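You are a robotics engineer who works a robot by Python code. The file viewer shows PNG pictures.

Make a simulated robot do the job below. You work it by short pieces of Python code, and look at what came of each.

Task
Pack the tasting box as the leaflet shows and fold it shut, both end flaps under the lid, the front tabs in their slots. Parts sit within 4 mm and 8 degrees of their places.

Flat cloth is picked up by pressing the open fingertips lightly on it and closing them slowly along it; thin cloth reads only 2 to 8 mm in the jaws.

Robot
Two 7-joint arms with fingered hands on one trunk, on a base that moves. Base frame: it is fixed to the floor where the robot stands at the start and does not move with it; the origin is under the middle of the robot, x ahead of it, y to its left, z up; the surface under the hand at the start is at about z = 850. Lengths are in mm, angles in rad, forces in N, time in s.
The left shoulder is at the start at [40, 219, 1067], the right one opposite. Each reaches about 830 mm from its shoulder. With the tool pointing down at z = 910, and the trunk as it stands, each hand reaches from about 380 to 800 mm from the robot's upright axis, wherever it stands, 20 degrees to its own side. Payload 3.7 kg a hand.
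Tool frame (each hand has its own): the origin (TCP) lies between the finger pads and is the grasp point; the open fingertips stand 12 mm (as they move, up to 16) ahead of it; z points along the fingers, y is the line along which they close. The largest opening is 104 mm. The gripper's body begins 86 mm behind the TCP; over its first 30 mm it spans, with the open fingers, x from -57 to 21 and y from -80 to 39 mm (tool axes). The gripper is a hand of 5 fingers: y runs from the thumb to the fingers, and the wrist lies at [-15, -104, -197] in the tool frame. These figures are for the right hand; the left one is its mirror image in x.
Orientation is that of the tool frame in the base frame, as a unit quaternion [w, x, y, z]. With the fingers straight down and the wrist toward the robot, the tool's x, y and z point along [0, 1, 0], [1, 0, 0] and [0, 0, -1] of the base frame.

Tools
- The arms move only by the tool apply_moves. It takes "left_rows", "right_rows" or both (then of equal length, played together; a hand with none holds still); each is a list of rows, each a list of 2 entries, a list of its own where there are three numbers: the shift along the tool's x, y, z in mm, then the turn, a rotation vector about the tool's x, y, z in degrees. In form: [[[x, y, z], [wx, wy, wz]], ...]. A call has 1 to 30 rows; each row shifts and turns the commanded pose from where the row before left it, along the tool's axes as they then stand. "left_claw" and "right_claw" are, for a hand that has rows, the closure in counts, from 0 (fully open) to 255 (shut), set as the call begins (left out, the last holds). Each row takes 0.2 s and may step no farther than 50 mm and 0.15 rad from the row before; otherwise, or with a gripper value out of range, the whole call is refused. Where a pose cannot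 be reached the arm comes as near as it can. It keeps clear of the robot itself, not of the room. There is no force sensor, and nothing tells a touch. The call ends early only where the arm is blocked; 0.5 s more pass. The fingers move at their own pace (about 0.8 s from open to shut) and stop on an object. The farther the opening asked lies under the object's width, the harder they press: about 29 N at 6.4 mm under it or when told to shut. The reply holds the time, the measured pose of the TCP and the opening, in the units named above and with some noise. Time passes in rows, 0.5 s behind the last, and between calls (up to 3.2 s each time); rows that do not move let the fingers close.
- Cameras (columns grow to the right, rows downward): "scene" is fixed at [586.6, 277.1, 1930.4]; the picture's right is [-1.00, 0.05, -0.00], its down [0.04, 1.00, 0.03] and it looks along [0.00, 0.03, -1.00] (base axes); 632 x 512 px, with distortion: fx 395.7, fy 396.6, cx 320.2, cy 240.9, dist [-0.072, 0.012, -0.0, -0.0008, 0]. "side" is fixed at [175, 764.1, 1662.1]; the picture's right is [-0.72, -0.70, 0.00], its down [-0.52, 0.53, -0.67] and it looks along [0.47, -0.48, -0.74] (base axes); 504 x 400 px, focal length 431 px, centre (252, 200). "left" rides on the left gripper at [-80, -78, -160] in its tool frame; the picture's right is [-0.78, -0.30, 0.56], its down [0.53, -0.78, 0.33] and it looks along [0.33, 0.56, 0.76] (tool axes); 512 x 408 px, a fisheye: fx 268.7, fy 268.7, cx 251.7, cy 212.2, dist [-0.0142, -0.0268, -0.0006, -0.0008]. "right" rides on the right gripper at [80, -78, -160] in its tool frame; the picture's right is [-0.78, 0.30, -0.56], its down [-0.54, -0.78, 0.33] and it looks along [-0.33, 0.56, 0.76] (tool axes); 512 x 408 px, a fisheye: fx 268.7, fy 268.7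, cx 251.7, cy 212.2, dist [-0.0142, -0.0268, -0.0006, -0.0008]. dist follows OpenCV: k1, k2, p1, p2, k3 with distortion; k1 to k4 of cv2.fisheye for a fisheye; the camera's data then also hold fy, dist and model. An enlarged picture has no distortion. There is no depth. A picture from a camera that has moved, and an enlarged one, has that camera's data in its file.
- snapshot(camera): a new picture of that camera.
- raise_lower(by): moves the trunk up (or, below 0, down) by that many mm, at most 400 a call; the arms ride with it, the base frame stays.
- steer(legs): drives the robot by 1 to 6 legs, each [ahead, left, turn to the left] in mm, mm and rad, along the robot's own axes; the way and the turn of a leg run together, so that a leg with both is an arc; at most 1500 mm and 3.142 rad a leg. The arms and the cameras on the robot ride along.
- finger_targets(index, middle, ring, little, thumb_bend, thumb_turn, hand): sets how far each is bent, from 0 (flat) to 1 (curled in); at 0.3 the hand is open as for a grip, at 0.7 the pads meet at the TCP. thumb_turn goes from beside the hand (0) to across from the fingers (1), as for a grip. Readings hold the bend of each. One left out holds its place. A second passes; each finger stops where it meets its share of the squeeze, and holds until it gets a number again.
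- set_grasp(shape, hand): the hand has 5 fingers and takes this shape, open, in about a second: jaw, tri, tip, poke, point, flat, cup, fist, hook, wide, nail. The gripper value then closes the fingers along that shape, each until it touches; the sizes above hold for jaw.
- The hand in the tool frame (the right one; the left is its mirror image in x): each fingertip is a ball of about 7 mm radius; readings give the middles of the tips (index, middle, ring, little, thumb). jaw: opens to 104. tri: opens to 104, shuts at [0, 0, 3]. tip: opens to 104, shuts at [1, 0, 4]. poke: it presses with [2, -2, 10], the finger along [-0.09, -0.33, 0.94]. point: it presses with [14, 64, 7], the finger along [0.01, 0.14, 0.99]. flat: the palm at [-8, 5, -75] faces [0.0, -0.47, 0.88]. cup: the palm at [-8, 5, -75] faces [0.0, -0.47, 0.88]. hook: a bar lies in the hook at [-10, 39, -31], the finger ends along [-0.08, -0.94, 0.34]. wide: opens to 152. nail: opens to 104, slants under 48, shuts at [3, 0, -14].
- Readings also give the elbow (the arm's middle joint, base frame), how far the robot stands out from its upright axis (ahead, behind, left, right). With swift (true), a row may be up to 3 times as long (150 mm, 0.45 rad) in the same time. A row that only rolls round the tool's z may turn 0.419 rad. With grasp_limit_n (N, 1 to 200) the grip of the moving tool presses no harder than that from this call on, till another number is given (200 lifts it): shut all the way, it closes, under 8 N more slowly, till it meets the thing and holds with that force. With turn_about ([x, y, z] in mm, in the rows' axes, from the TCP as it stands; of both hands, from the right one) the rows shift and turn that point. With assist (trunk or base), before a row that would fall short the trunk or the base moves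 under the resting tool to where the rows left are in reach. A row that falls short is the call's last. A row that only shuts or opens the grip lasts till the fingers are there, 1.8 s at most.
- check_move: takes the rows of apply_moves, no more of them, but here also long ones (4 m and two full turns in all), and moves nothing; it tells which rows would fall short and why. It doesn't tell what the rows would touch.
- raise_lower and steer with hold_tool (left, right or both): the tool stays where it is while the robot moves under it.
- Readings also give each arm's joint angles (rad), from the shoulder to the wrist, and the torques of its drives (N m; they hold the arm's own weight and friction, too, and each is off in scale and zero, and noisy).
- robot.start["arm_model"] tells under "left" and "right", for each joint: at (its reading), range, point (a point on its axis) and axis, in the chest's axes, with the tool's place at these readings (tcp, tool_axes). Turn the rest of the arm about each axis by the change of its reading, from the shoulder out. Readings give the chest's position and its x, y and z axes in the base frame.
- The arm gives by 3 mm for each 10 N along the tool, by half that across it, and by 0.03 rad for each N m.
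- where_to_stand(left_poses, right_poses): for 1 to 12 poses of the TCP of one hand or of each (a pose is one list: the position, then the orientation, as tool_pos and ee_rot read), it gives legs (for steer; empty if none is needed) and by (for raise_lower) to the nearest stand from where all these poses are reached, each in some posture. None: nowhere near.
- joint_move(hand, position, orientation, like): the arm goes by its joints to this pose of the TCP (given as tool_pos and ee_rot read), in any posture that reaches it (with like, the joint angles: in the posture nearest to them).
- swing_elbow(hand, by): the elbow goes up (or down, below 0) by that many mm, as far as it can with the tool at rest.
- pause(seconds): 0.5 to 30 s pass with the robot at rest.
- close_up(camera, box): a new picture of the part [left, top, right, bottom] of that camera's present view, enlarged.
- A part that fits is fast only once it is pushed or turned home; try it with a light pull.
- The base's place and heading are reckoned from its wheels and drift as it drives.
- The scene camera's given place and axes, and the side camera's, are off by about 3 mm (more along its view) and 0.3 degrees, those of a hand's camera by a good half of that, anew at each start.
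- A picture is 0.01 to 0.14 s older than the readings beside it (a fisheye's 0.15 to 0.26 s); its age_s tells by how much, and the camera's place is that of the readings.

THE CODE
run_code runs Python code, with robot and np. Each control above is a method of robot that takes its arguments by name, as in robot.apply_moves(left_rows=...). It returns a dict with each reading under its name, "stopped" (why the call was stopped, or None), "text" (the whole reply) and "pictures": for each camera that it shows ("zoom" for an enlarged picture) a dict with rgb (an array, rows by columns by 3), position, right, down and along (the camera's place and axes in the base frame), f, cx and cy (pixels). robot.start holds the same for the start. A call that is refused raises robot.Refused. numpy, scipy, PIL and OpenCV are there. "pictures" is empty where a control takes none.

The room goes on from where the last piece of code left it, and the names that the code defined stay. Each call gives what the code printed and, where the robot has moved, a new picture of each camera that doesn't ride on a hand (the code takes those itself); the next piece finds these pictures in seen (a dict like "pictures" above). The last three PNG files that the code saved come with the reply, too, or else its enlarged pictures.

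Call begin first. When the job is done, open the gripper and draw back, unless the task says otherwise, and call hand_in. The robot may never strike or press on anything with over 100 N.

Request:
begin()

```text
The code runs in /workdir/runs/start0.
clock: 0.0
left_tool_pos: [452.8, 332.5, 1106.4]
left_ee_rot: [0.0, 0.707, 0.707, 0.0]
left_gripper_width: 103.8
left_shape: jaw
left_bend: [0.3, 0.3, 0.3, 0.3, 0.3, 0.97]
left_fingertips: [[-6.1, 57.9, 3.2], [10.0, 59.3, 4.5], [27.9, 60.1, 0.2], [42.9, 56.2, -18.6], [0.0, -59.1, 2.1]]
left_joint angles: [1.527, 0.995, -0.618, 1.812, 1.283, -1.974, 0.581]
left_joint torques: [10.58, -0.09, 5.03, -0.69, -0.38, 0.58, 0.05]
left_elbow: [219.2, 480.0, 1074.1]
right_tool_pos: [558.9, -99.9, 1120.8]
right_ee_rot: [-0.001, 0.707, 0.707, -0.001]
right_gripper_width: 103.6
right_shape: jaw
right_bend: [0.3, 0.3, 0.3, 0.3, 0.3, 0.97]
right_fingertips: [[5.5, 58.2, 3.1], [-10.1, 58.8, 3.5], [-27.7, 59.1, -0.1], [-42.8, 56.5, -19.2], [0.4, -59.8, 3.0]]
right_joint angles: [1.792, 0.37, -1.035, 1.391, -2.042, 1.836, -2.293]
right_joint torques: [15.63, -1.37, 3.19, 1.53, -0.29, -0.51, 0.2]
right_elbow: [329.5, -319.6, 1144.8]
trunk travel left (down, up): [-304.0, 167.0]
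robot x, y, heading: [-1.6, 0.8, -0.003]
stands out: [635.0, 396.0, 558.0, 395.0]
chest position: [1.7, 1.8, 1066.1]
chest axes: [[1.0, 0.0, -0.002], [0.0, 1.0, -0.0012], [0.002, 0.0012, 1.0]]
at 0 s; pictures: scene, side
```

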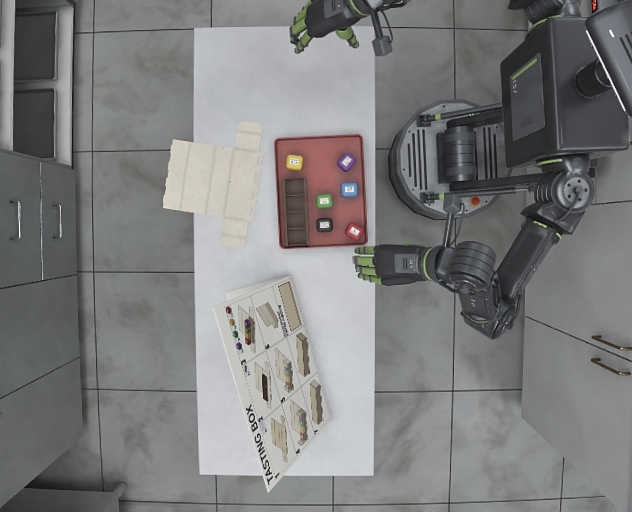

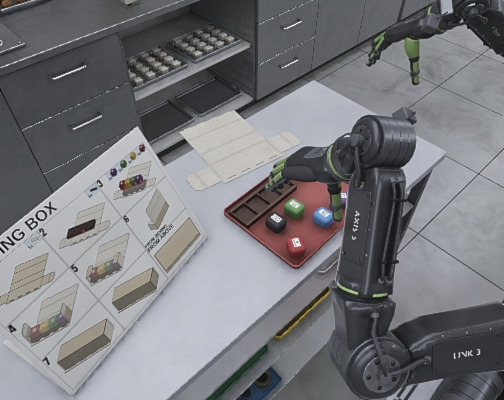

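```python
from PIL import Image
import cv2, time
print(robot.start.keys())
def save(p,name):
    Image.fromarray(np.asarray(p['rgb']).astype(np.uint8)).save(name)
r=robot.close_up(camera='side',box=[0,120,220,400]); save(r['pictures']['zoom'],'a.png'); print(r['text'])
r=robot.close_up(camera='scene',box=[200,265,345,500]); save(r['pictures']['zoom'],'b.png')
r=robot.close_up(camera='scene',box=[150,105,380,265]); save(r['pictures']['zoom'],'c.png')
print(r['pictures']['zoom']['rgb'].shape)
print(robot.start['arm_model'])
```

```text
dict_keys(['stopped', 'text', 'clock', 'left_tool_pos', 'left_ee_rot', 'left_gripper_width', 'left_shape', 'left_bend', 'left_fingertips', 'left_joint angles', 'left_joint torques', 'left_elbow', 'right_tool_pos', 'right_ee_rot', 'right_gripper_width', 'right_shape', 'right_bend', 'right_fingertips', 'right_joint angles', 'right_joint torques', 'right_elbow', 'trunk travel left (down, up)', 'robot x, y, heading', 'stands out', 'chest position', 'chest axes', 'pictures', 'arm_model'])
1.43 times; it has an f, cx and cy of its own
(511, 632, 3)
{'left': {'at': [1.52716, 0.99554, -0.61715, 1.81095, 1.28352, -1.97449, 0.58189], 'range': [[-1.15192, 2.96706], [-0.40143, 2.56563], [-2.56563, 2.56563], [0.03491, 2.51327], [-2.86234, 2.86234], [-2.00713, 2.00713], [-3.00197, 3.00197]], 'point': [[37.9, 149.4, 0.8], [37.9, 217.9, 0.9], [89.6, 297.8, -1.2], [220.7, 477.7, 9.9], [268.9, 445.1, 86.0], [343.5, 344.3, 240.6], [376.8, 344.4, 196.8]], 'axis': [[0.0, -1.0, -0.0012], [0.0417, -0.0011, 0.9991], [-0.5436, -0.8391, 0.0217], [0.6595, -0.443, -0.6073], [-0.375, 0.5063, -0.7766], [-0.438, -0.8351, -0.3329], [-0.604, -0.0009, 0.797]], 'slides': [False, False, False, False, False, False, False], 'tcp': [448.5, 329.5, 43.7], 'tool_axes': [[-0.0001, 1.0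, 0.0011], [1.0, 0.0, 0.0028], [0.0028, 0.0011, -1.0]]}, 'right': {'at': [1.79245, 0.36949, -1.03533, 1.3905, -2.04134, 1.83661, -2.29249], 'range': [[-1.15192, 2.96706], [-0.40143, 2.56563], [-2.56563, 2.56563], [0.03491, 2.51327], [-2.86234, 2.86234], [-2.00713, 2.00713], [-3.00197, 3.00197]], 'point': [[37.9, -151.8, 0.5], [37.9, -220.4, 0.4], [124.4, -254.8, 20.1], [330.1, -319.0, 77.2], [380.1, -261.2, 135.0], [449.7, -117.1, 253.5], [482.9, -117.1, 209.7]], 'axis': [[0.0, -1.0, -0.0012], [0.2218, 0.0011, -0.9751], [0.9093, -0.3614, 0.2064], [-0.3705, -0.4768, 0.7971], [0.3497, 0.7235, 0.5952], [-0.599, 0.6612, -0.4517], [0.6032, 0.0016, -0.7976]], 'slides': [False, False, False, False, False, False, False], 'tcp': [554.5, -101.8, 56.5], 'tool_axes': [[-0.0004, 1.0, 0.0017], [1.0, 0.0004, 0.0018], [0.0018, 0.0017, -1.0]]}}
at 0 s; pictures: a.png, b.png, c.png
```

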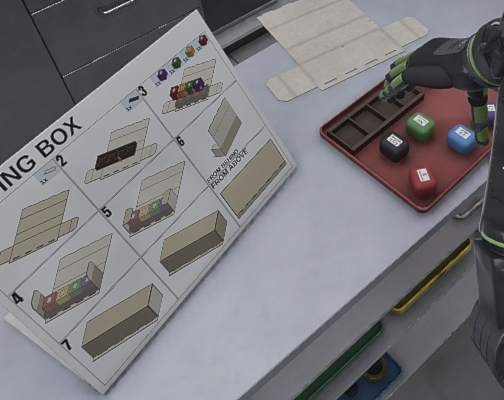

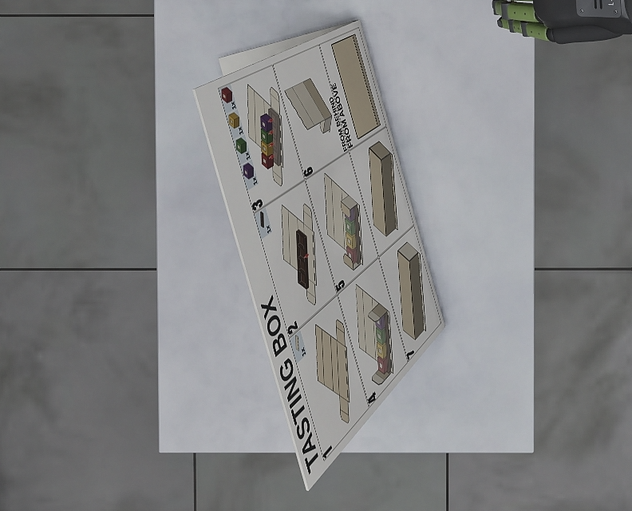

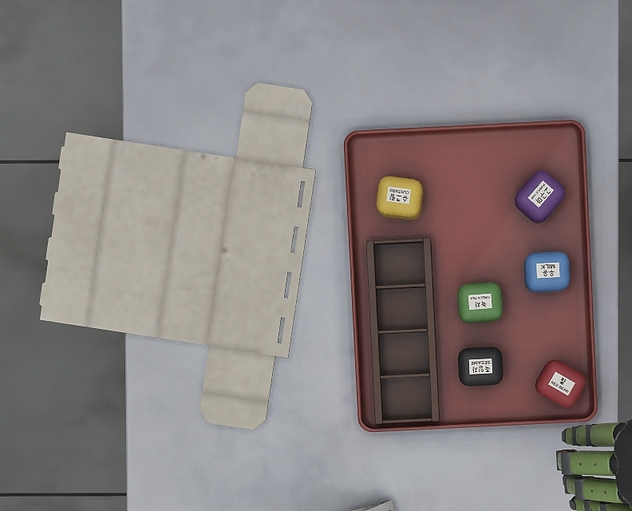

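```python
r=robot.close_up(camera='side',box=[80,130,180,210]); save(r['pictures']['zoom'],'a.png'); print(r['text'])
r=robot.close_up(camera='side',box=[110,190,215,290]); save(r['pictures']['zoom'],'b.png')
r=robot.close_up(camera='side',box=[20,195,130,290]); save(r['pictures']['zoom'],'c.png')
```

```text
5.00 times; it has an f, cx and cy of its own
at 0 s; pictures: a.png, b.png, c.png
```

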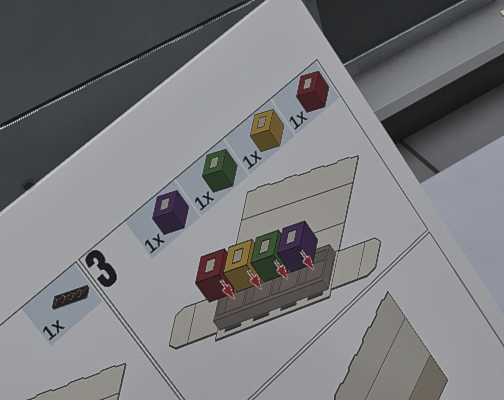

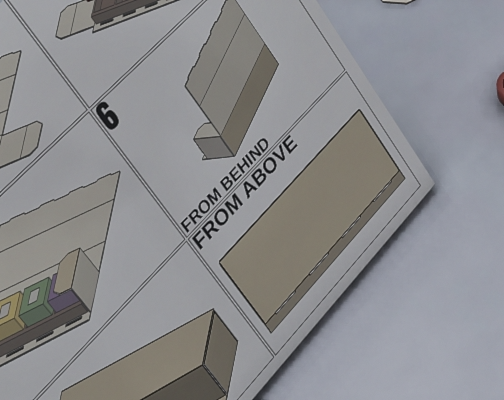

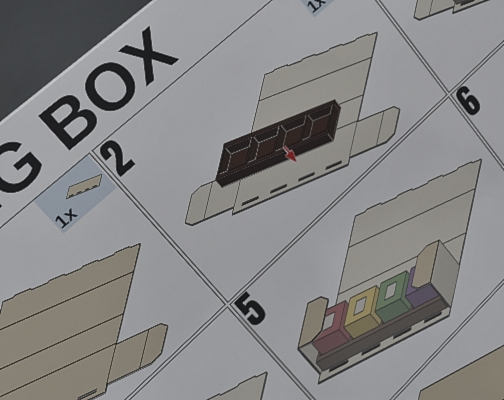

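```python
r=robot.close_up(camera='side',box=[0,280,120,390]); save(r['pictures']['zoom'],'a.png'); print(r['text'])
r=robot.close_up(camera='side',box=[75,240,175,325]); save(r['pictures']['zoom'],'b.png')
r=robot.close_up(camera='scene',box=[210,270,315,365]); Image.fromarray(np.asarray(r['pictures']['zoom']['rgb']).astype(np.uint8)).rotate(-110,expand=True,resample=Image.BICUBIC).save('c.png')
```

```text
3.64 times; it has an f, cx and cy of its own
at 0 s; pictures: a.png, b.png, c.png
```

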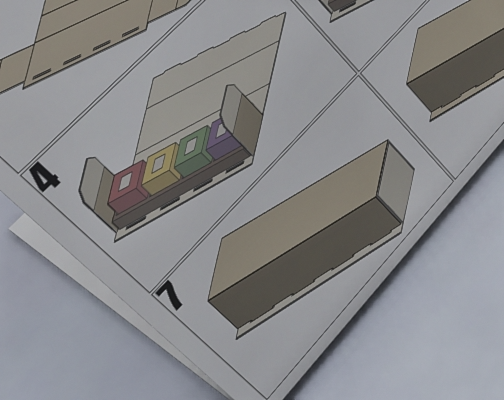

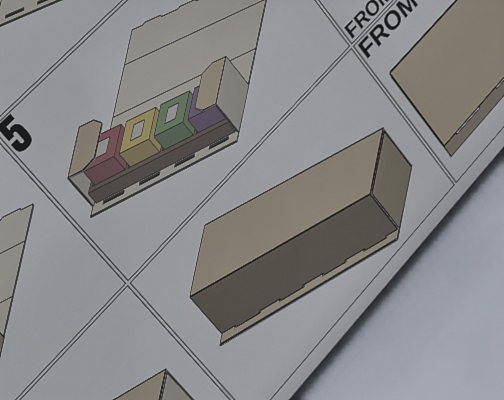

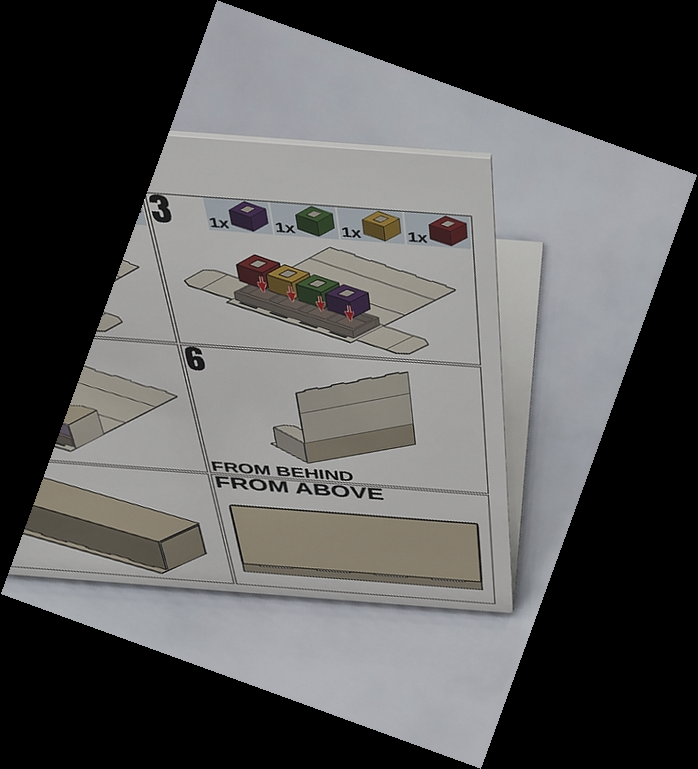

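```python
from scipy.spatial.transform import Rotation as Rot
def ray(p,u,v):
    fx=p['f']; fy=p.get('fy',fx) or fx
    K=np.array([[fx,0,p['cx']],[0,fy,p['cy']],[0,0,1.]])
    d=p.get('dist',None)
    pt=np.array([[[u,v]]],float)
    if d is not None and len(d) and np.any(d):
        if 'fish' in str(p.get('model','')):
            x,y=cv2.fisheye.undistortPoints(pt,K,np.array(d,float))[0,0]
        else:
            x,y=cv2.undistortPoints(pt,K,np.array(d,float))[0,0]
    else:
        x,y=(u-p['cx'])/fx,(v-p['cy'])/fy
    w=x*np.array(p['right'])+y*np.array(p['down'])+np.array(p['along'])
    return np.array(p['position'],float),w/np.linalg.norm(w)
def onz(p,u,v,z):
    o,w=ray(p,u,v); return o+w*(z-o[2])/w[2]
def proj(p,X):
    X=np.atleast_2d(np.array(X,float))-np.array(p['position'])
    c=np.stack([X@np.array(p['right']),X@np.array(p['down']),X@np.array(p['along'])],1)
    fx=p['f']; fy=p.get('fy',fx) or fx
    K=np.array([[fx,0,p['cx']],[0,fy,p['cy']],[0,0,1.]])
    d=p.get('dist',None)
    if d is not None and len(d) and np.any(d):
        if 'fish' in str(p.get('model','')):
            return cv2.fisheye.projectPoints(c[None],np.zeros(3),np.zeros(3),K,np.array(d,float))[0][0]
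        return cv2.projectPoints(c,np.zeros(3),np.zeros(3),K,np.array(d,float))[0][:,0]
    return np.stack([c[:,0]/c[:,2]*fx+p['cx'],c[:,1]/c[:,2]*fy+p['cy']],1)
def tri(*obs):
    A=np.zeros((3,3));b=np.zeros(3);rs=[]
    for p,u,v in obs:
        o,w=ray(p,u,v); M=np.eye(3)-np.outer(w,w); A+=M;b+=M@o; rs.append((M,o))
    X=np.linalg.solve(A,b)
    return X,[float(np.linalg.norm(M@(X-o))) for M,o in rs]
def zoom(cam,box,name=None):
    p=robot.close_up(camera=cam,box=[int(b) for b in box])['pictures']['zoom']
    if name: save(p,name)
    return p
np.set_printoptions(precision=1,suppress=True,linewidth=160)
for k in ['scene','side']:
    print({a:b for a,b in robot.start['pictures'][k].items() if a!='rgb'})
zs=zoom('scene',[140,115,300,255],'a.png')
print({a:b for a,b in zs.items() if a!='rgb'})
zd=zoom('side',[175,100,305,200],'b.png')
zt=zoom('scene',[255,125,405,255],'c.png')
```

```text
{'position': array([ 586.6,  277.1, 1930.4]), 'right': array([-1.,  0., -0.]), 'down': array([0., 1., 0.]), 'along': array([ 0.,  0., -1.]), 'f': 395.7, 'cx': 320.2, 'cy': 240.9, 'fy': 396.6, 'dist': array([-0.1,  0. , -0. , -0. ,  0. ]), 'model': 'radial', 'age_s': 0.04}
{'position': array([ 175. ,  764.1, 1662.1]), 'right': array([-0.7, -0.7,  0. ]), 'down': array([-0.5,  0.5, -0.7]), 'along': array([ 0.5, -0.5, -0.7]), 'f': 431.0, 'cx': 252.0, 'cy': 200.0, 'age_s': 0.033}
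{'position': array([ 586.6,  277.1, 1930.4]), 'right': array([-1.,  0., -0.]), 'down': array([0., 1., 0.]), 'along': array([ 0.,  0., -1.]), 'f': 1417.5, 'cx': 681.7, 'cy': 459.6, 'age_s': 0.04}
at 0 s; pictures: a.png, b.png, c.png
```

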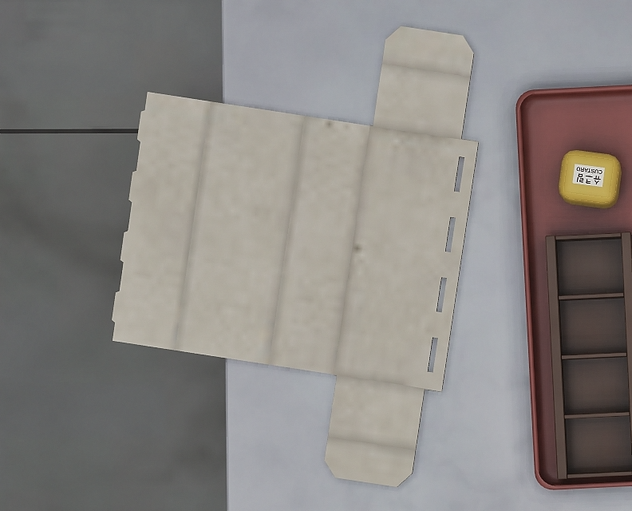

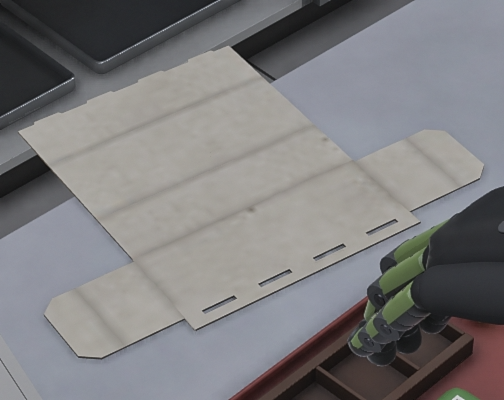

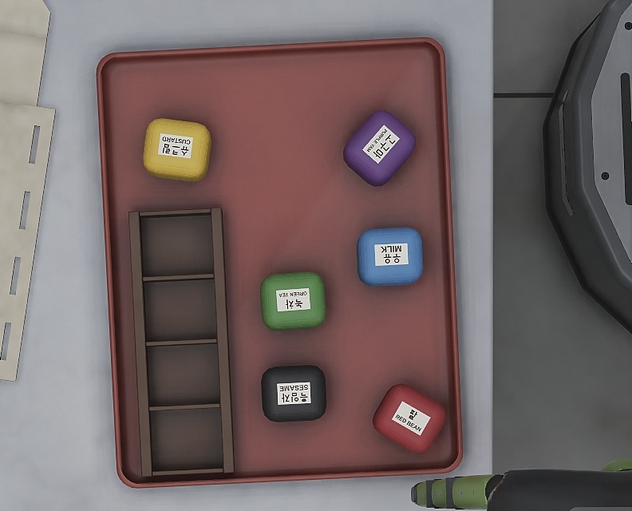

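```python
pairs={'far_-y':((147.5,92),(229.5,45.5)),'far_+y':((112.5,340.5),(18.5,130.5)),'near_-y':((478.5,141.5),(420,223)),'near_+y':((442,390.5),(196,329.5)),
'bk_-y':((372.5,126.5),(355,162)),'bk_+y':((336,374),(133,261))}
for k,(a,b) in pairs.items():
    print(k,tri((zs,*a),(zd,*b)), onz(zs,*a,851))
for k,a in {'cr1-':(210,102),'cr1+':(176.5,349.5),'cr2-':(305,116),'cr2+':(270,364),'slot1a':(461.5,156),'slot1b':(457,191.5),'slot4a':(434.5,337),'slot4b':(430,372),'tabtip':(140.5,111),'tabtip+':(113.5,318),
 'e- front':(462,138.5),'e- crease f':(471.5,76),'e- crease b':(381,64),'e- tipb':(400,26),'e- tipf':(463,34.5),'e+ front':(425,388.5),'e+ cr f':(416,450),'e+ cr b':(326.5,437),'e+ tipb':(334,479),'e+ tipf':(397,487)}.items():
    print(k,onz(zs,*a,851))
zt2=zoom('side',[220,165,360,275],'a.png')
zi=zoom('scene',[265,170,325,252],'b.png')
```

```text
far_-y (array([986. ,   7.9, 847.2]), [1.8206765297746828, 1.8206765297750316]) [983.3   7.6 851. ]
far_+y (array([1023. ,  195.4,  848.2]), [2.220364037043235, 2.2203640370431703]) [1020.2  194.1  851. ]
near_-y (array([737.2,  56.8, 844.7]), [2.555511659457491, 2.5555116594575367]) [734.4  56.4 851. ]
near_+y (array([773.9, 245. , 846.7]), [2.45689296323439, 2.456892963234134]) [771.4 243.4 851. ]
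bk_-y (array([816.6,  41.5, 845.9]), [1.8502995913664328, 1.850299591366625]) [814.1  41.4 851. ]
bk_+y (array([854.8, 229. , 846. ]), [2.9230883123608806, 2.923088312360928]) [851.4 227.2 851. ]
cr1- [936.3  17.3 851. ]
cr1+ [971.8 203.1 851. ]
cr2- [864.9  31.2 851. ]
cr2+ [901.2 217.4 851. ]
slot1a [747.8  66.7 851. ]
slot1b [752.5  93.3 851. ]
slot4a [775.1 202.6 851. ]
slot4b [779.8 229.  851. ]
tabtip [989.4  21.7 851. ]
tabtip+ [1018.5  177.1  851. ]
e- front [746.8  53.6 851. ]
e- crease f [737.3   6.9 851. ]
e- crease b [805.3  -5.3 851. ]
e- tipb [789.5 -33.1 851. ]
e- tipf [742.2 -24.6 851. ]
e+ front [784.2 241.3 851. ]
e+ cr f [793.4 287.8 851. ]
e+ cr b [861.1 274.8 851. ]
e+ tipb [857. 307. 851.]
e+ tipf [809.3 315.3 851. ]
at 0 s; pictures: a.png, b.png
```

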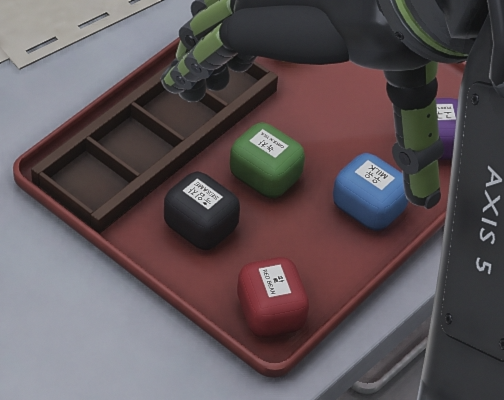

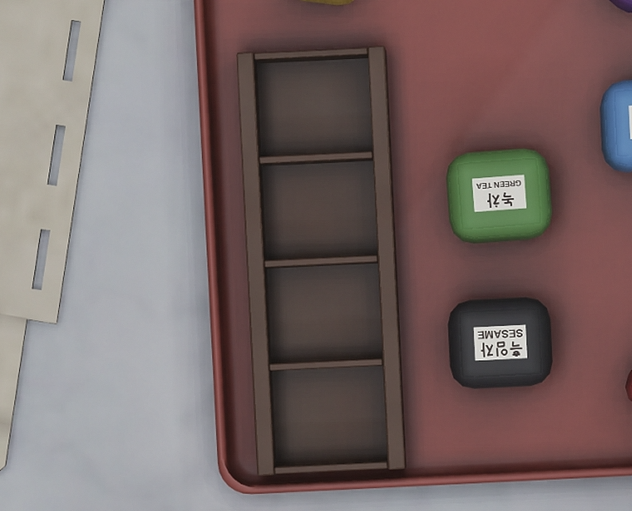

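```python
S={'last':robot.start}
CMD={}
def q2R(q): return Rot.from_quat([q[1],q[2],q[3],q[0]]).as_matrix()
def R2q(R):
    x,y,z,w=Rot.from_matrix(R).as_quat(); return [float(w),float(x),float(y),float(z)]
def meas(h,r=None):
    r=r or S['last']; return np.array(r[h+'_tool_pos'],float),q2R(r[h+'_ee_rot'])
def sync(h=None):
    for k in ([h] if h else ['left','right']): CMD[k]=meas(k)
sync()
def upd(r):
    if 'left_tool_pos' in r: S['last']=r
    if r.get('stopped'): print('STOPPED:',r['stopped'])
    return r
def snap(cam,name=None):
    p=robot.snapshot(camera=cam)['pictures'][cam]
    if name: save(p,name)
    return p
pl=snap('left','a.png'); pr=snap('right','b.png')
zb=zoom('scene',[340,70,540,240],'c.png')
for k,(a,b) in {'e-tipb':((400,26),(425,129)),'e-tipf':((463,34.5),(481,179)),'e+tipb':((334,479),(44,315)),'e+tipf':((397,487),(79,358))}.items():
    print(k,tri((zs,*a),(zd,*b)))
print({a:b for a,b in pl.items() if a!='rgb'})
```

```text
e-tipb (array([797.3, -27.5, 848.2]), [9.670396196083622, 9.670396196083532])
e-tipf (array([748.5, -29. , 826.7]), [3.632003456894167, 3.632003456894002])
e+tipb (array([859.4, 308.3, 846.3]), [1.6452983577993432, 1.6452983577991747])
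e+tipf (array([812.1, 317. , 845.1]), [2.1793315484191407, 2.1793315484190505])
{'position': array([ 375.7,  252.1, 1267. ]), 'right': array([-0.3, -0.8, -0.6]), 'down': array([-0.8,  0.5, -0.3]), 'along': array([ 0.6,  0.3, -0.8]), 'f': 268.7, 'cx': 251.7, 'cy': 212.2, 'fy': 268.7, 'dist': array([-0., -0., -0., -0.]), 'model': 'fisheye', 'age_s': 0.18}
at 0 s; pictures: a.png, b.png, c.png
```

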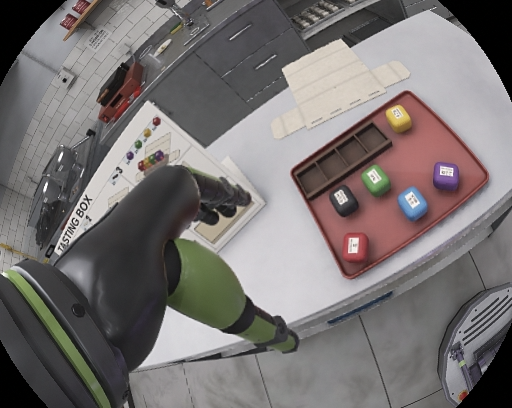

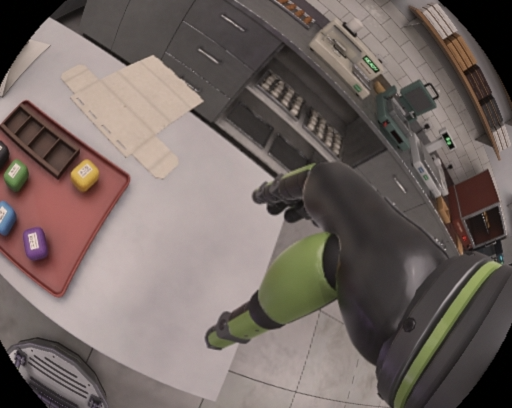

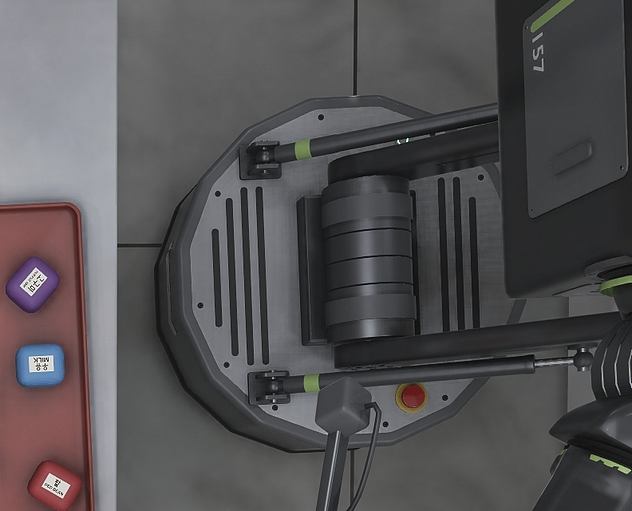

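```python
z1=zoom('left',[105,105,195,180],'a.png')
z2=zoom('left',[265,30,420,150],'b.png')
z3=zoom('right',[50,45,215,190],'c.png')
for z in [30,100,200]: print(z,onz(zb,155,280,z),onz(zb,190,270,z))
print(onz(zb,117,280,850))
```

```text
30 [250.7 -43.9  30. ] [192.6 -57.6  30. ]
100 [263.1 -32.1 100. ] [207.1 -45.3 100. ]
200 [280.8 -15.2 200. ] [227.9 -27.7 200. ]
[431.2  93.  850. ]
at 0 s; pictures: a.png, b.png, c.png
```

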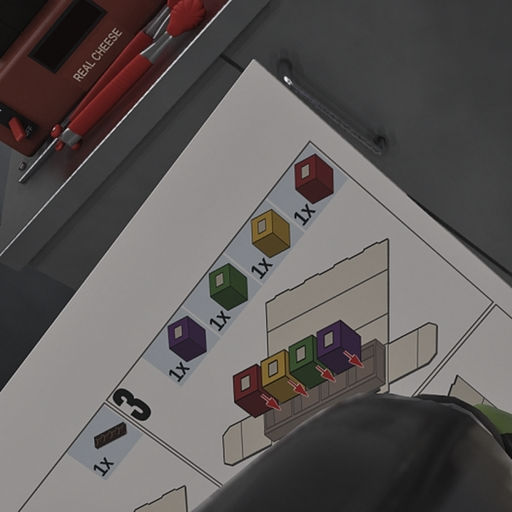

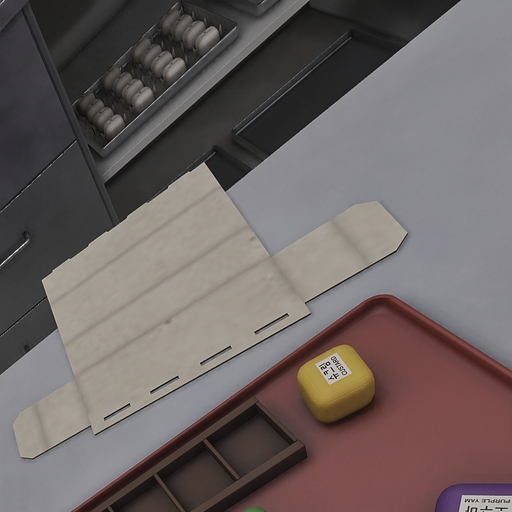

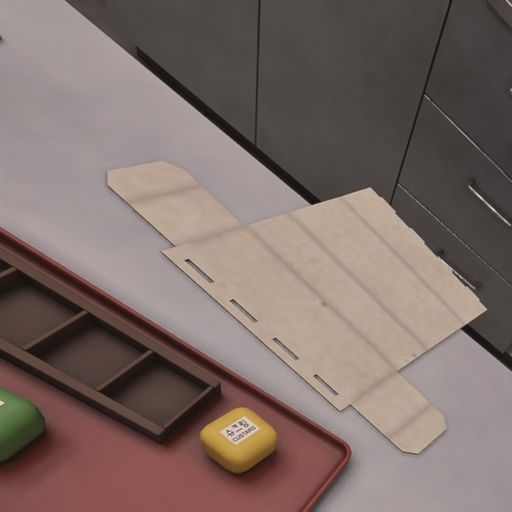

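```python
Z=[[0,0,0],[0,0,0]]
def claw(h,c,n=4,**kw):
    r=upd(robot.apply_moves(**{h+'_rows':[Z]*n,h+'_claw':int(c)},**kw)); return r
def hand(h):
    r=S['last']; print(h,r[h+'_shape'],'w',r[h+'_gripper_width'],'bend',r[h+'_bend'],'tips',r[h+'_fingertips'])
ims=[]
for sh in ['tri','tip','nail']:
    upd(robot.set_grasp(shape=sh,hand='right')); hand('right')
    for c in [100,150,200,255]:
        claw('right',c,n=2); print(c,end=' '); hand('right')
        if c==150:
            p=zoom('right',[150,140,350,340]); ims.append(p['rgb'])
Image.fromarray(np.hstack(ims).astype(np.uint8)).save('a.png')
print(S['last']['text'])
```

```text
right tri w 102.0 bend [0.31, 0.3, 0.92, 0.92, 0.3, 0.97] tips [[8.9, 58.2, 2.5], [-8.5, 59.4, 4.2], [-24.6, -8.2, -51.0], [-37.3, -8.3, -55.0], [0.4, -59.8, 3.0]]
100 right tri w 62.4 bend [0.46, 0.46, 0.95, 0.96, 0.46, 0.99] tips [[9.5, 38.9, 4.1], [-8.5, 38.9, 4.2], [-25.6, -6.5, -54.9], [-36.1, -7.9, -62.0], [0.4, -40.1, 2.9]]
150 right tri w 42.8 bend [0.54, 0.54, 0.95, 0.96, 0.53, 1.0] tips [[9.0, 27.9, 4.4], [-9.4, 28.0, 4.0], [-25.6, -6.5, -54.9], [-36.3, -7.8, -61.6], [-0.6, -28.7, 2.6]]
200 right tri w 21.5 bend [0.61, 0.62, 0.95, 0.96, 0.62, 1.0] tips [[9.1, 18.0, 3.7], [-8.6, 17.6, 4.3], [-25.6, -6.5, -54.9], [-35.2, -7.6, -62.1], [-0.2, -18.8, 3.3]]
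255 right tri w 0.0 bend [0.71, 0.75, 0.97, 0.99, 0.74, 1.0] tips [[9.7, 1.0, 3.0], [-10.3, -6.6, -1.9], [-25.0, -7.1, -58.6], [-36.4, -7.9, -65.4], [0.6, 7.5, -2.4]]
right tip w 96.1 bend [0.32, 0.93, 0.96, 0.97, 0.32, 0.98] tips [[1.5, 56.0, 2.9], [-8.7, -5.4, -45.8], [-24.9, -6.8, -57.0], [-36.1, -7.8, -63.0], [-1.0, -55.3, 2.5]]
100 right tip w 62.8 bend [0.46, 0.93, 0.95, 0.96, 0.45, 1.0] tips [[0.2, 37.4, 4.9], [-8.9, -3.1, -46.9], [-25.0, -6.8, -54.3], [-36.6, -8.3, -61.6], [-0.6, -39.1, 3.7]]
150 right tip w 39.3 bend [0.54, 0.93, 0.95, 0.96, 0.57, 1.0] tips [[-0.1, 28.8, 4.4], [-8.9, -3.9, -48.7], [-25.4, -6.9, -55.8], [-36.6, -8.3, -61.6], [-0.9, -27.5, 3.3]]
200 right tip w 21.2 bend [0.62, 0.93, 0.95, 0.96, 0.62, 1.0] tips [[0.0, 17.5, 4.4], [-8.9, -4.3, -47.5], [-25.4, -7.2, -54.6], [-37.1, -8.7, -61.7], [-0.4, -18.3, 3.1]]
255 right tip w 0.0 bend [0.7, 0.95, 0.97, 0.98, 0.7, 1.0] tips [[2.7, 2.9, 3.9], [-8.9, -4.8, -50.7], [-25.2, -7.3, -59.1], [-36.0, -7.7, -65.2], [-2.5, -4.1, 2.2]]
right nail w 95.6 bend [0.32, 0.94, 0.97, 0.97, 0.33, 1.0] tips [[-0.2, 55.3, 3.0], [-8.7, -3.7, -48.8], [-24.9, -6.3, -58.0], [-36.1, -8.8, -63.4], [-1.0, -51.3, 4.2]]
100 right nail w 24.7 bend [0.63, 0.96, 0.98, 0.99, 0.5, 1.0] tips [[1.7, 20.5, -2.0], [-9.0, -3.6, -51.7], [-25.0, -7.3, -59.1], [-36.3, -8.4, -65.1], [1.2, -21.4, -3.4]]
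150 right nail w 42.4 bend [0.63, 0.93, 0.95, 0.96, 0.41, 1.0] tips [[2.2, 27.7, -13.8], [-8.5, -3.9, -46.6], [-24.9, -6.8, -55.2], [-36.0, -7.7, -60.9], [0.8, -28.4, -15.2]]
200 right nail w 21.7 bend [0.72, 0.93, 0.95, 0.96, 0.5, 1.0] tips [[3.5, 17.9, -14.4], [-9.1, -3.8, -48.3], [-24.9, -6.8, -55.2], [-35.8, -8.7, -62.2], [2.2, -19.0, -14.1]]
255 right nail w 0.0 bend [0.77, 0.94, 0.96, 0.97, 0.5, 1.0] tips [[3.3, 2.8, -14.0], [-9.1, -3.8, -48.3], [-25.0, -6.9, -55.5], [-36.0, -8.0, -62.8], [1.9, -7.2, -16.4]]
clock: 22.6
left_tool_pos: [452.9, 332.6, 1106.0]
left_ee_rot: [0.0, 0.707, 0.707, 0.0]
left_gripper_width: 103.8
left_shape: jaw
left_bend: [0.3, 0.3, 0.3, 0.3, 0.3, 0.97]
left_fingertips: [[-6.1, 57.9, 3.2], [10.0, 59.3, 4.5], [27.9, 60.1, 0.2], [42.9, 56.2, -18.6], [0.0, -59.1, 2.1]]
left_joint angles: [1.525, 0.997, -0.618, 1.81, 1.285, -1.974, 0.581]
left_joint torques: [10.12, -0.18, 4.87, -0.54, -0.4, 0.58, 0.03]
left_elbow: [219.2, 480.0, 1074.1]
right_tool_pos: [557.8, -100.4, 1120.2]
right_ee_rot: [-0.001, 0.707, 0.707, -0.002]
right_gripper_width: 0.0
right_shape: nail
right_bend: [0.77, 0.94, 0.96, 0.97, 0.5, 1.0]
right_fingertips: [[3.3, 2.8, -14.0], [-9.1, -3.8, -48.3], [-25.0, -6.9, -55.5], [-36.0, -8.0, -62.8], [1.9, -7.2, -16.4]]
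right_joint angles: [1.796, 0.372, -1.035, 1.391, -2.039, 1.841, -2.293]
right_joint torques: [15.83, -1.51, 3.22, 1.48, -0.24, -0.51, 0.2]
right_elbow: [332.3, -316.5, 1143.5]
right joints allow a turn about the tool's z of: [1.396, -0.698]
trunk travel left (down, up): [-304.0, 167.0]
robot x, y, heading: [-1.6, 0.8, -0.003]
stands out: [607.0, 396.0, 558.0, 395.0]
chest position: [1.7, 1.8, 1066.1]
chest axes: [[1.0, 0.0, -0.002], [0.0, 1.0, -0.0011], [0.002, 0.0011, 1.0]]
at 23 s; pictures: scene, side, a.png
```

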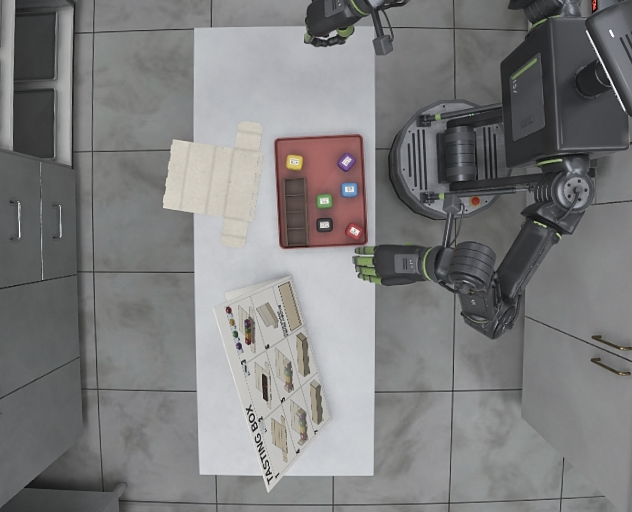

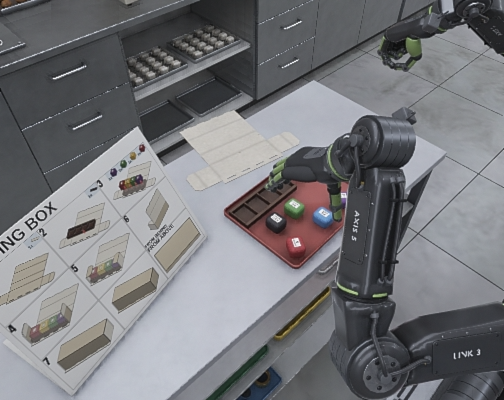

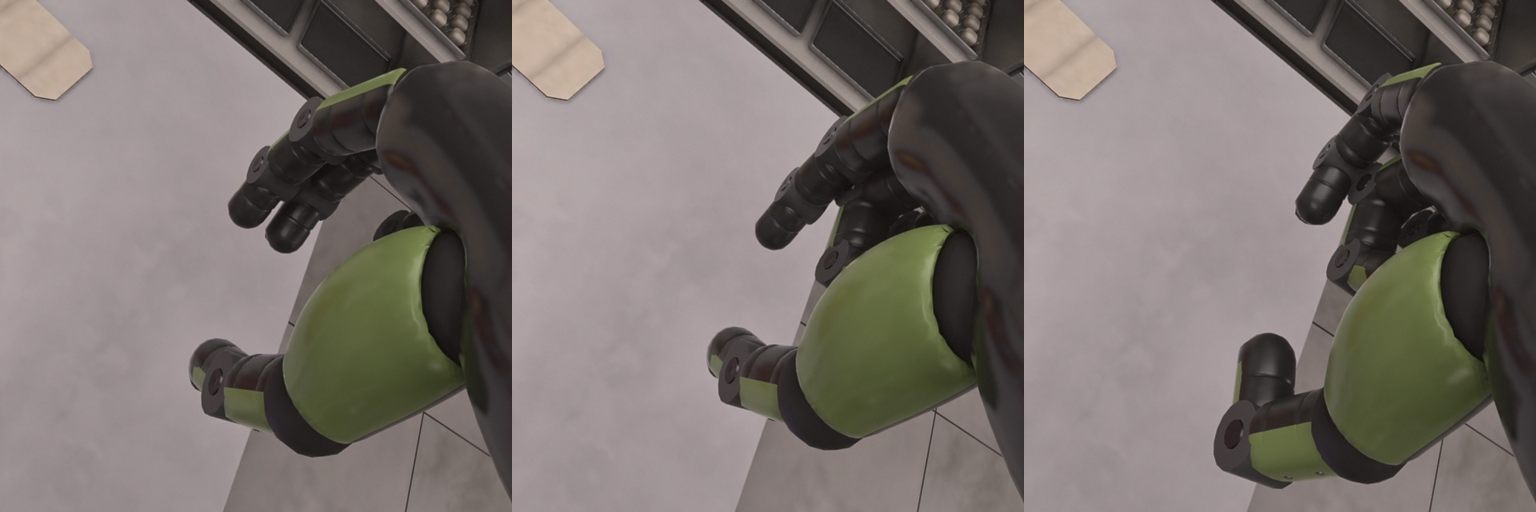

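```python
claw('right',165,n=4); hand('right')
p=snap('right')
def tipsW(h,r=None):
    r=r or S['last']; P,R=meas(h,r); return P+np.array(r[h+'_fingertips'])@R.T
uv=proj(p,tipsW('right')); print(uv)
a=zoom('right',[uv[0][0]-25,uv[0][1]-25,uv[0][0]+25,uv[0][1]+25]); b=zoom('right',[uv[4][0]-25,uv[4][1]-25,uv[4][0]+25,uv[4][1]+25])
im=np.hstack([a['rgb'],b['rgb']]).astype(float); im=np.clip((im/255)**0.6*255,0,255)
Image.fromarray(im.astype(np.uint8)).save('a.png')
c=zoom('side',[370,10,450,80],'b.png')
```

```text
right nail w 36.3 bend [0.66, 0.93, 0.95, 0.96, 0.47, 1.0] tips [[1.7, 25.8, -13.6], [-8.9, -3.7, -47.0], [-24.6, -6.5, -55.2], [-36.2, -8.7, -61.5], [2.0, -25.8, -14.9]]
[[264.2 226.7]
 [297.  258.8]
 [323.  271.4]
 [341.8 280.4]
 [243.  290.4]]
at 24 s; pictures: scene, side, a.png, b.png
```

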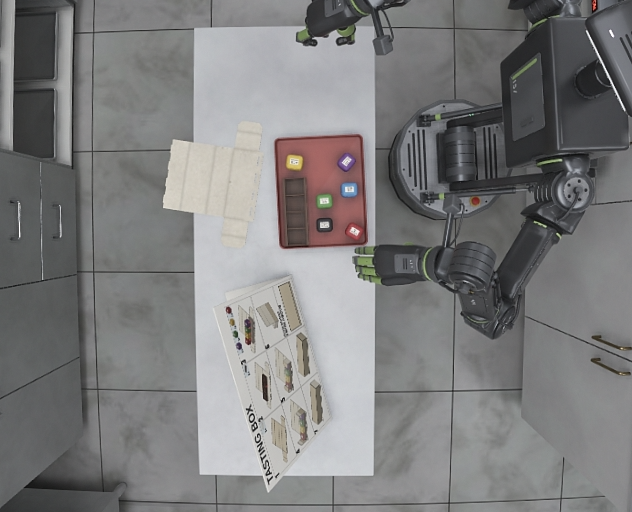

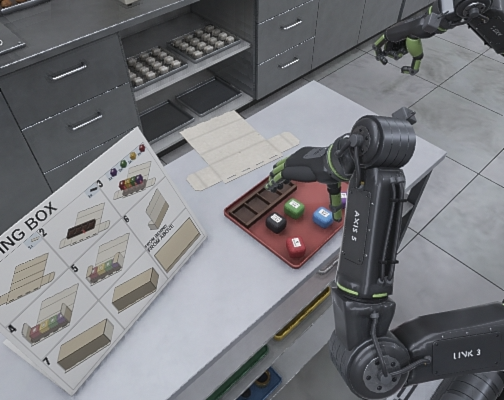

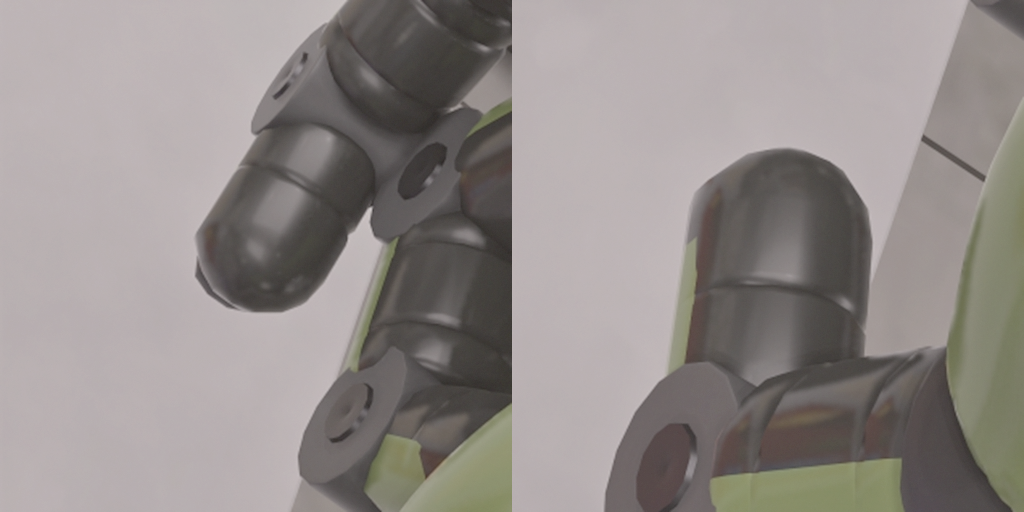

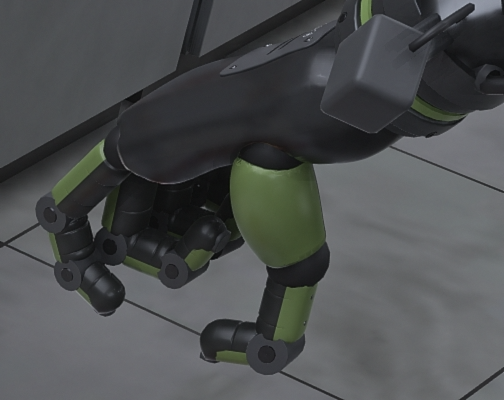

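```python
from scipy.optimize import least_squares
AM=robot.start['arm_model']
def fk(h,q,full=False):
    m=AM[h]; R=np.eye(3); t=np.zeros(3); pts=[]
    for i in range(7):
        a=np.array(m['axis'][i]);a=a/np.linalg.norm(a); p=np.array(m['point'][i])
        pts.append(R@p+t)
        Ri=Rot.from_rotvec(a*(q[i]-m['at'][i])).as_matrix()
        t=R@(p-Ri@p)+t; R=R@Ri
    P=R@np.array(m['tcp'])+t; Rt=R@np.array(m['tool_axes']).T
    return (P,Rt,np.array(pts)) if full else (P,Rt)
def chest(r=None):
    r=r or S['last']; return np.array(r['chest position'],float),np.array(r['chest axes'],float).T
def ik(h,P,R,ch=None,q0=None,tries=1,seed=0):
    c,C=ch or chest(); Pc=C.T@(np.array(P)-c); Rc=C.T@R
    rg=np.array(AM[h]['range']); lo=rg[:,0]+0.02; hi=rg[:,1]-0.02; mid=(lo+hi)/2
    rng=np.random.default_rng(seed); out=[]
    for k in range(tries):
        s=np.clip(np.array(q0 if q0 is not None else S['last'][h+'_joint angles']),lo+1e-3,hi-1e-3) if k==0 else rng.uniform(lo,hi)
        def f(q):
            p,r=fk(h,q); return np.r_[p-Pc,200*Rot.from_matrix(r@Rc.T).as_rotvec(),0.3*(q-s)]
        o=least_squares(f,s,bounds=(lo,hi),max_nfev=60)
        e=np.linalg.norm(o.fun[:6]); pts=fk(h,o.x,True)[2]
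        out.append((e,o.x,c+C@pts[3]))
    out.sort(key=lambda a:a[0]); return out
def Rz(d): return Rot.from_euler('z',d,degrees=True).as_matrix()
def Rx(d): return Rot.from_euler('x',d,degrees=True).as_matrix()
def Ry(d): return Rot.from_euler('y',d,degrees=True).as_matrix()
RD=np.array([[0,1,0],[1,0,0],[0,0,-1.]]).T
def RT(yaw=0,pitch=0,roll=0):
    # yaw about base z; pitch>0: fingers lean forward (toward tool +y); roll>0: fingers lean toward tool +x
    return Rz(yaw)@RD@Rx(-pitch)@Ry(roll)
print(RT(0,20,0)[:,2],RT(0,0,20)[:,2])
for h in ['left','right']:
    c,C=chest(); p,r=fk(h,S['last'][h+'_joint angles']); print(c+C@p,meas(h)[0])
t=time.time()
for bx,by,hd,bz in [(130,130,0,1066),(130,130,0,1180),(140,200,-11,1066),(140,200,-11,1180)]:
    ch=(np.array([bx,by,bz]),Rz(hd)); print(bx,by,hd,bz)
    for nm,h,P,R in [('ins pick','right',(660,180,865),RT(0)),('ins place','right',(800,140,865),RT(-11)),('red','left',(495,245,875),RT(-30)),('purple','right',(510,60,875),RT(45)),('purple pl','right',(790,75,875),RT(-11)),
      ('e- idx back','right',(800,-10,850),RT(-11)),('e- thumb','right',(765,-10,850),RT(79)),('e+ thumb','left',(830,290,850),RT(-101)),('e+ idx back','left',(830,290,850),RT(-11)),('lid','right',(1000,80,840),RT(-11,30)),('lid2','right',(960,20,840),RT(45,30))]:
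        o=ik(h,P,R,ch,tries=3); print('  ',nm,round(o[0][0],1),np.round(o[0][1],2).tolist(),o[0][2])
print(time.time()-t)
```

```text
[ 0.3  0.  -0.9] [ 0.   0.3 -0.9]
[ 450.2  331.8 1107.4] [ 452.9  332.7 1106. ]
[ 555.4 -101.6 1123.1] [ 557.8 -100.4 1120.2]
130 130 0 1066
   ins pick 0.0 [2.29, -0.25, -2.55, 1.55, 1.73, -0.59, 1.68] [ 408.    -0.7 1254.3]
   ins place 0.0 [1.46, -0.05, -1.32, 0.8, -2.38, 1.34, -2.09] [ 482.4  -55.9 1036.5]
   red 0.0 [0.97, 0.83, -0.88, 2.44, 0.97, -1.58, 0.81] [360.6 572.3 950.6]
   purple 0.0 [1.22, 0.79, -1.16, 2.3, -2.04, 1.33, -2.48] [ 393.5 -302.2  993.7]
   purple pl 0.0 [1.43, 0.18, -1.28, 1.08, -2.38, 1.41, -2.09] [ 481.3 -126.8 1028.3]
   e- idx back 0.0 [1.36, 0.36, -1.25, 1.15, -2.37, 1.32, -2.19] [ 466.1 -185.3 1010.8]
   e- thumb 0.0 [1.78, 0.22, -2.55, 0.63, 0.02, 1.13, 1.67] [ 476.5 -147.3 1116.8]
   e+ thumb 58.1 [1.51, 0.12, -1.03, 0.13, 1.66, -1.48, -1.76] [ 485.   367.4 1059. ]
   e+ idx back 0.0 [1.29, 0.33, -0.97, 0.93, 0.88, -1.17, 0.28] [464.3 436.2 993.6]
   lid 61.6 [1.38, -0.2, -1.58, 0.13, 0.32, -0.44, 1.36] [ 469.2   -8.2 1007.5]
   lid2 51.7 [1.43, -0.03, 2.26, 0.13, -0.97, -0.68, -1.57] [ 480.6  -96.9 1010. ]
130 130 0 1180
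   ins pick 0.0 [1.24, 0.14, -1.53, 1.47, -2.53, 1.4, -1.74] [ 468.4 -114.7 1080. ]
   ins place 0.0 [1.28, -0.09, -1.39, 0.67, -2.48, 1.13, -2.04] [ 470.2  -40.9 1095.8]
   red 0.0 [0.69, 0.88, -1.05, 2.36, 0.61, -1.3, 0.77] [ 312.8  581.7 1021.7]
   purple 0.0 [1.05, 0.82, -1.4, 2.23, -2.37, 1.08, -2.47] [ 370.5 -307.8 1067.7]
   purple pl 0.0 [1.25, 0.15, -1.35, 1.0, -2.5, 1.22, -2.02] [ 470.2 -119.7 1086.9]
   e- idx back 0.0 [1.2, 0.32, -1.31, 1.04, -2.48, 1.12, -2.13] [ 455.6 -173.  1073.5]
   e- thumb 0.0 [1.49, 0.14, -2.55, 0.36, 0.07, 1.12, 1.54] [ 481.3 -123.5 1139.4]
   e+ thumb 66.6 [1.35, 0.11, -1.15, 0.13, 1.77, -1.3, -1.86] [ 479.   365.2 1118.5]
   e+ idx back 0.0 [1.62, 0.21, -2.45, 0.79, 2.06, -0.41, 0.35] [ 481.4  400.1 1182.9]
   lid 89.9 [1.24, -0.3, 1.99, 0.13, -0.56, 0.25, -1.33] [ 457.4  -14.2 1073.8]
   lid2 75.9 [1.26, -0.05, 2.15, 0.13, -0.66, -0.59, -1.82] [ 467.3  -91.7 1074. ]
140 200 -11 1066
   ins pick 0.0 [2.24, -0.2, -2.44, 1.57, 1.6, -0.58, 1.59] [ 395.3    2.7 1247. ]
   ins place 0.0 [1.46, -0.15, -1.31, 0.73, -2.34, 1.25, -2.24] [ 451.6  -17.6 1038.2]
   red 12.1 [1.2, 0.82, -1.14, 2.49, 0.97, -1.65, 1.17] [474.5 580.3 993.1]
   purple 0.0 [1.2, 0.78, -1.12, 2.21, -1.91, 1.26, -2.77] [ 315.6 -273.3  988.4]
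   purple pl 0.0 [1.46, 0.07, -1.31, 0.96, -2.31, 1.29, -2.24] [ 445.3  -85.7 1035.6]
   e- idx back 0.0 [1.39, 0.21, -1.25, 0.96, -2.31, 1.21, -2.39] [ 430.7 -129.3 1016.4]
   e- thumb 13.5 [1.59, -0.09, 2.45, 0.13, -1.8, -1.45, -1.63] [ 449.4  -69.8 1056.8]
   e+ thumb 23.5 [1.51, 0.22, -1.04, 0.13, 1.69, -1.55, -1.67] [ 536.3  398.6 1057.8]
   e+ idx back 0.0 [1.2, 0.54, -0.95, 1.25, 0.79, -1.29, 0.55] [508.  502.7 976.7]
   lid 78.0 [1.38, -0.29, -1.81, 0.13, 0.5, -0.34, 1.36] [ 443.3   26.8 1007. ]
   lid2 80.7 [1.41, -0.15, 1.91, 0.13, -0.62, -0.69, -1.6] [ 446.4  -54.8 1010.4]
140 200 -11 1180
   ins pick 0.0 [1.17, 0.11, -1.45, 1.49, -2.57, 1.36, -1.94] [ 419.7  -95.1 1058.4]
   ins place 0.0 [1.29, -0.2, -1.38, 0.58, -2.43, 1.04, -2.2] [ 441.2    1.7 1098.6]
   red 0.0 [0.67, 0.83, -1.12, 2.46, 0.43, -1.5, 1.03] [ 406.7  596.8 1009. ]
   purple 0.0 [1.06, 0.81, -1.38, 2.14, -2.17, 0.99, -2.77] [ 294.9 -275.6 1071.1]
   purple pl 0.0 [1.27, 0.04, -1.35, 0.88, -2.44, 1.11, -2.2] [ 435.7  -74.2 1090.3]
   e- idx back 0.0 [1.23, 0.16, -1.31, 0.82, -2.39, 0.99, -2.36] [ 423.3 -111.8 1079.4]
   e- thumb 22.8 [1.4, -0.09, 2.44, 0.13, -1.76, -1.28, -1.75] [ 442.6  -68.  1113.4]
   e+ thumb 32.5 [1.34, 0.22, -1.22, 0.13, 1.89, -1.36, -1.78] [ 529.6  397.8 1115.3]
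   e+ idx back 0.0 [1.03, 0.5, -0.99, 1.14, 0.7, -1.06, 0.56] [ 491.3  494.8 1043.2]
   lid 106.6 [1.18, -0.38, 1.04, 0.13, 0.55, 0.18, -1.59] [ 431.4   23.  1075.2]
   lid2 104.4 [1.28, -0.14, 2.38, 0.13, -0.91, -0.58, -1.87] [ 434.6  -48.9 1077.1]
29.82714056968689
at 24 s; pictures: none, as the robot has not moved
```

```python
sc=snap('scene'); sd=snap('side')
print('leaf top near',tri((sc,213.5,306),(sd,137,127)))
print('leaf foot front near',onz(sc,290,274,850),onz(sd,208,239,850),'foot front far',onz(sc,331,418,850),onz(sd,74,393,850),'foot back',onz(sc,225,291,850))
def rows_to(P0,R0,poses):
    rows=[];P,R=np.array(P0,float),R0
    for P1,R1 in poses:
        rows.append([(R.T@(np.array(P1)-P)).tolist(),np.degrees(Rot.from_matrix(R.T@R1).as_rotvec()).tolist()]); P,R=np.array(P1,float),R1
    return rows
def nsteps(P0,R0,P1,R1,step,ang):
    return int(max(1,np.ceil(np.linalg.norm(np.array(P1)-P0)/step),np.ceil(np.degrees(Rot.from_matrix(R0.T@R1).magnitude())/ang)))
def interp(P0,R0,P1,R1,n):
    w=Rot.from_matrix(R0.T@R1).as_rotvec()
    return [(P0+(np.array(P1,float)-P0)*k/n,R0@Rot.from_rotvec(w*k/n).as_matrix()) for k in range(1,n+1)]
def err(h):
    P,R=meas(h); return P-CMD[h][0],np.degrees(Rot.from_matrix(R@CMD[h][1].T).as_rotvec())
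def play(paths,quiet=False,**kw):
    n=max(len(v) for v in paths.values())
    paths={h:list(v)+[v[-1]]*(n-len(v)) for h,v in paths.items()}
    for i in range(0,n,30):
        args={h+'_rows':rows_to(*CMD[h],v[i:i+30]) for h,v in paths.items()}
        r=upd(robot.apply_moves(**args,**kw)); kw={k:v for k,v in kw.items() if not k.endswith('claw')}
        for h,v in paths.items(): CMD[h]=(np.array(v[i:i+30][-1][0],float),v[i:i+30][-1][1])
        if r.get('stopped'):
            print(r['text'][:600])
            for h in paths: sync(h)
            raise RuntimeError('stopped')
    if not quiet:
        for h in paths: print(h,'at',meas(h)[0],'err',*err(h))
    return r
def go(h,P=None,R=None,step=35,ang=7,quiet=False,**kw):
    P0,R0=CMD[h]; P=P0 if P is None else np.array(P,float); R=R0 if R is None else R
    return play({h:interp(P0,R0,P,R,nsteps(P0,R0,P,R,step,ang))},quiet=quiet,**kw)
def go2(L,Rr,step=35,ang=7,quiet=False,**kw):
    n=max(nsteps(*CMD['left'],*L,step,ang),nsteps(*CMD['right'],*Rr,step,ang))
    return play({'left':interp(*CMD['left'],*L,n),'right':interp(*CMD['right'],*Rr,n)},quiet=quiet,**kw)
def chk(h,poses,step=35,ang=7):
    P0,R0=CMD[h]; r=robot.check_move(**{h+'_rows':rows_to(P0,R0,poses)}); return r['text']
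sync()
go2(((480,230,1110),RD),((500,-170,1110),RD))
```

```text
leaf top near (array([ 823.1,  427. , 1109.5]), [3.9631377497240563, 3.9631377497240163])
leaf foot front near [678.2 390.9 850. ] [671.3 401.8 850. ] foot front far [583.4 800.5 850. ] [586.9 801.8 850. ] foot back [859.7 430.1 850. ]
left at [ 478.7  228.8 1111.9] err [-1.3 -1.2  1.9] [0. 0. 0.]
right at [ 499.  -170.4 1111.4] err [-1.  -0.4  1.4] [-0.2 -0.   0. ]
at 26 s; pictures: scene, side
```

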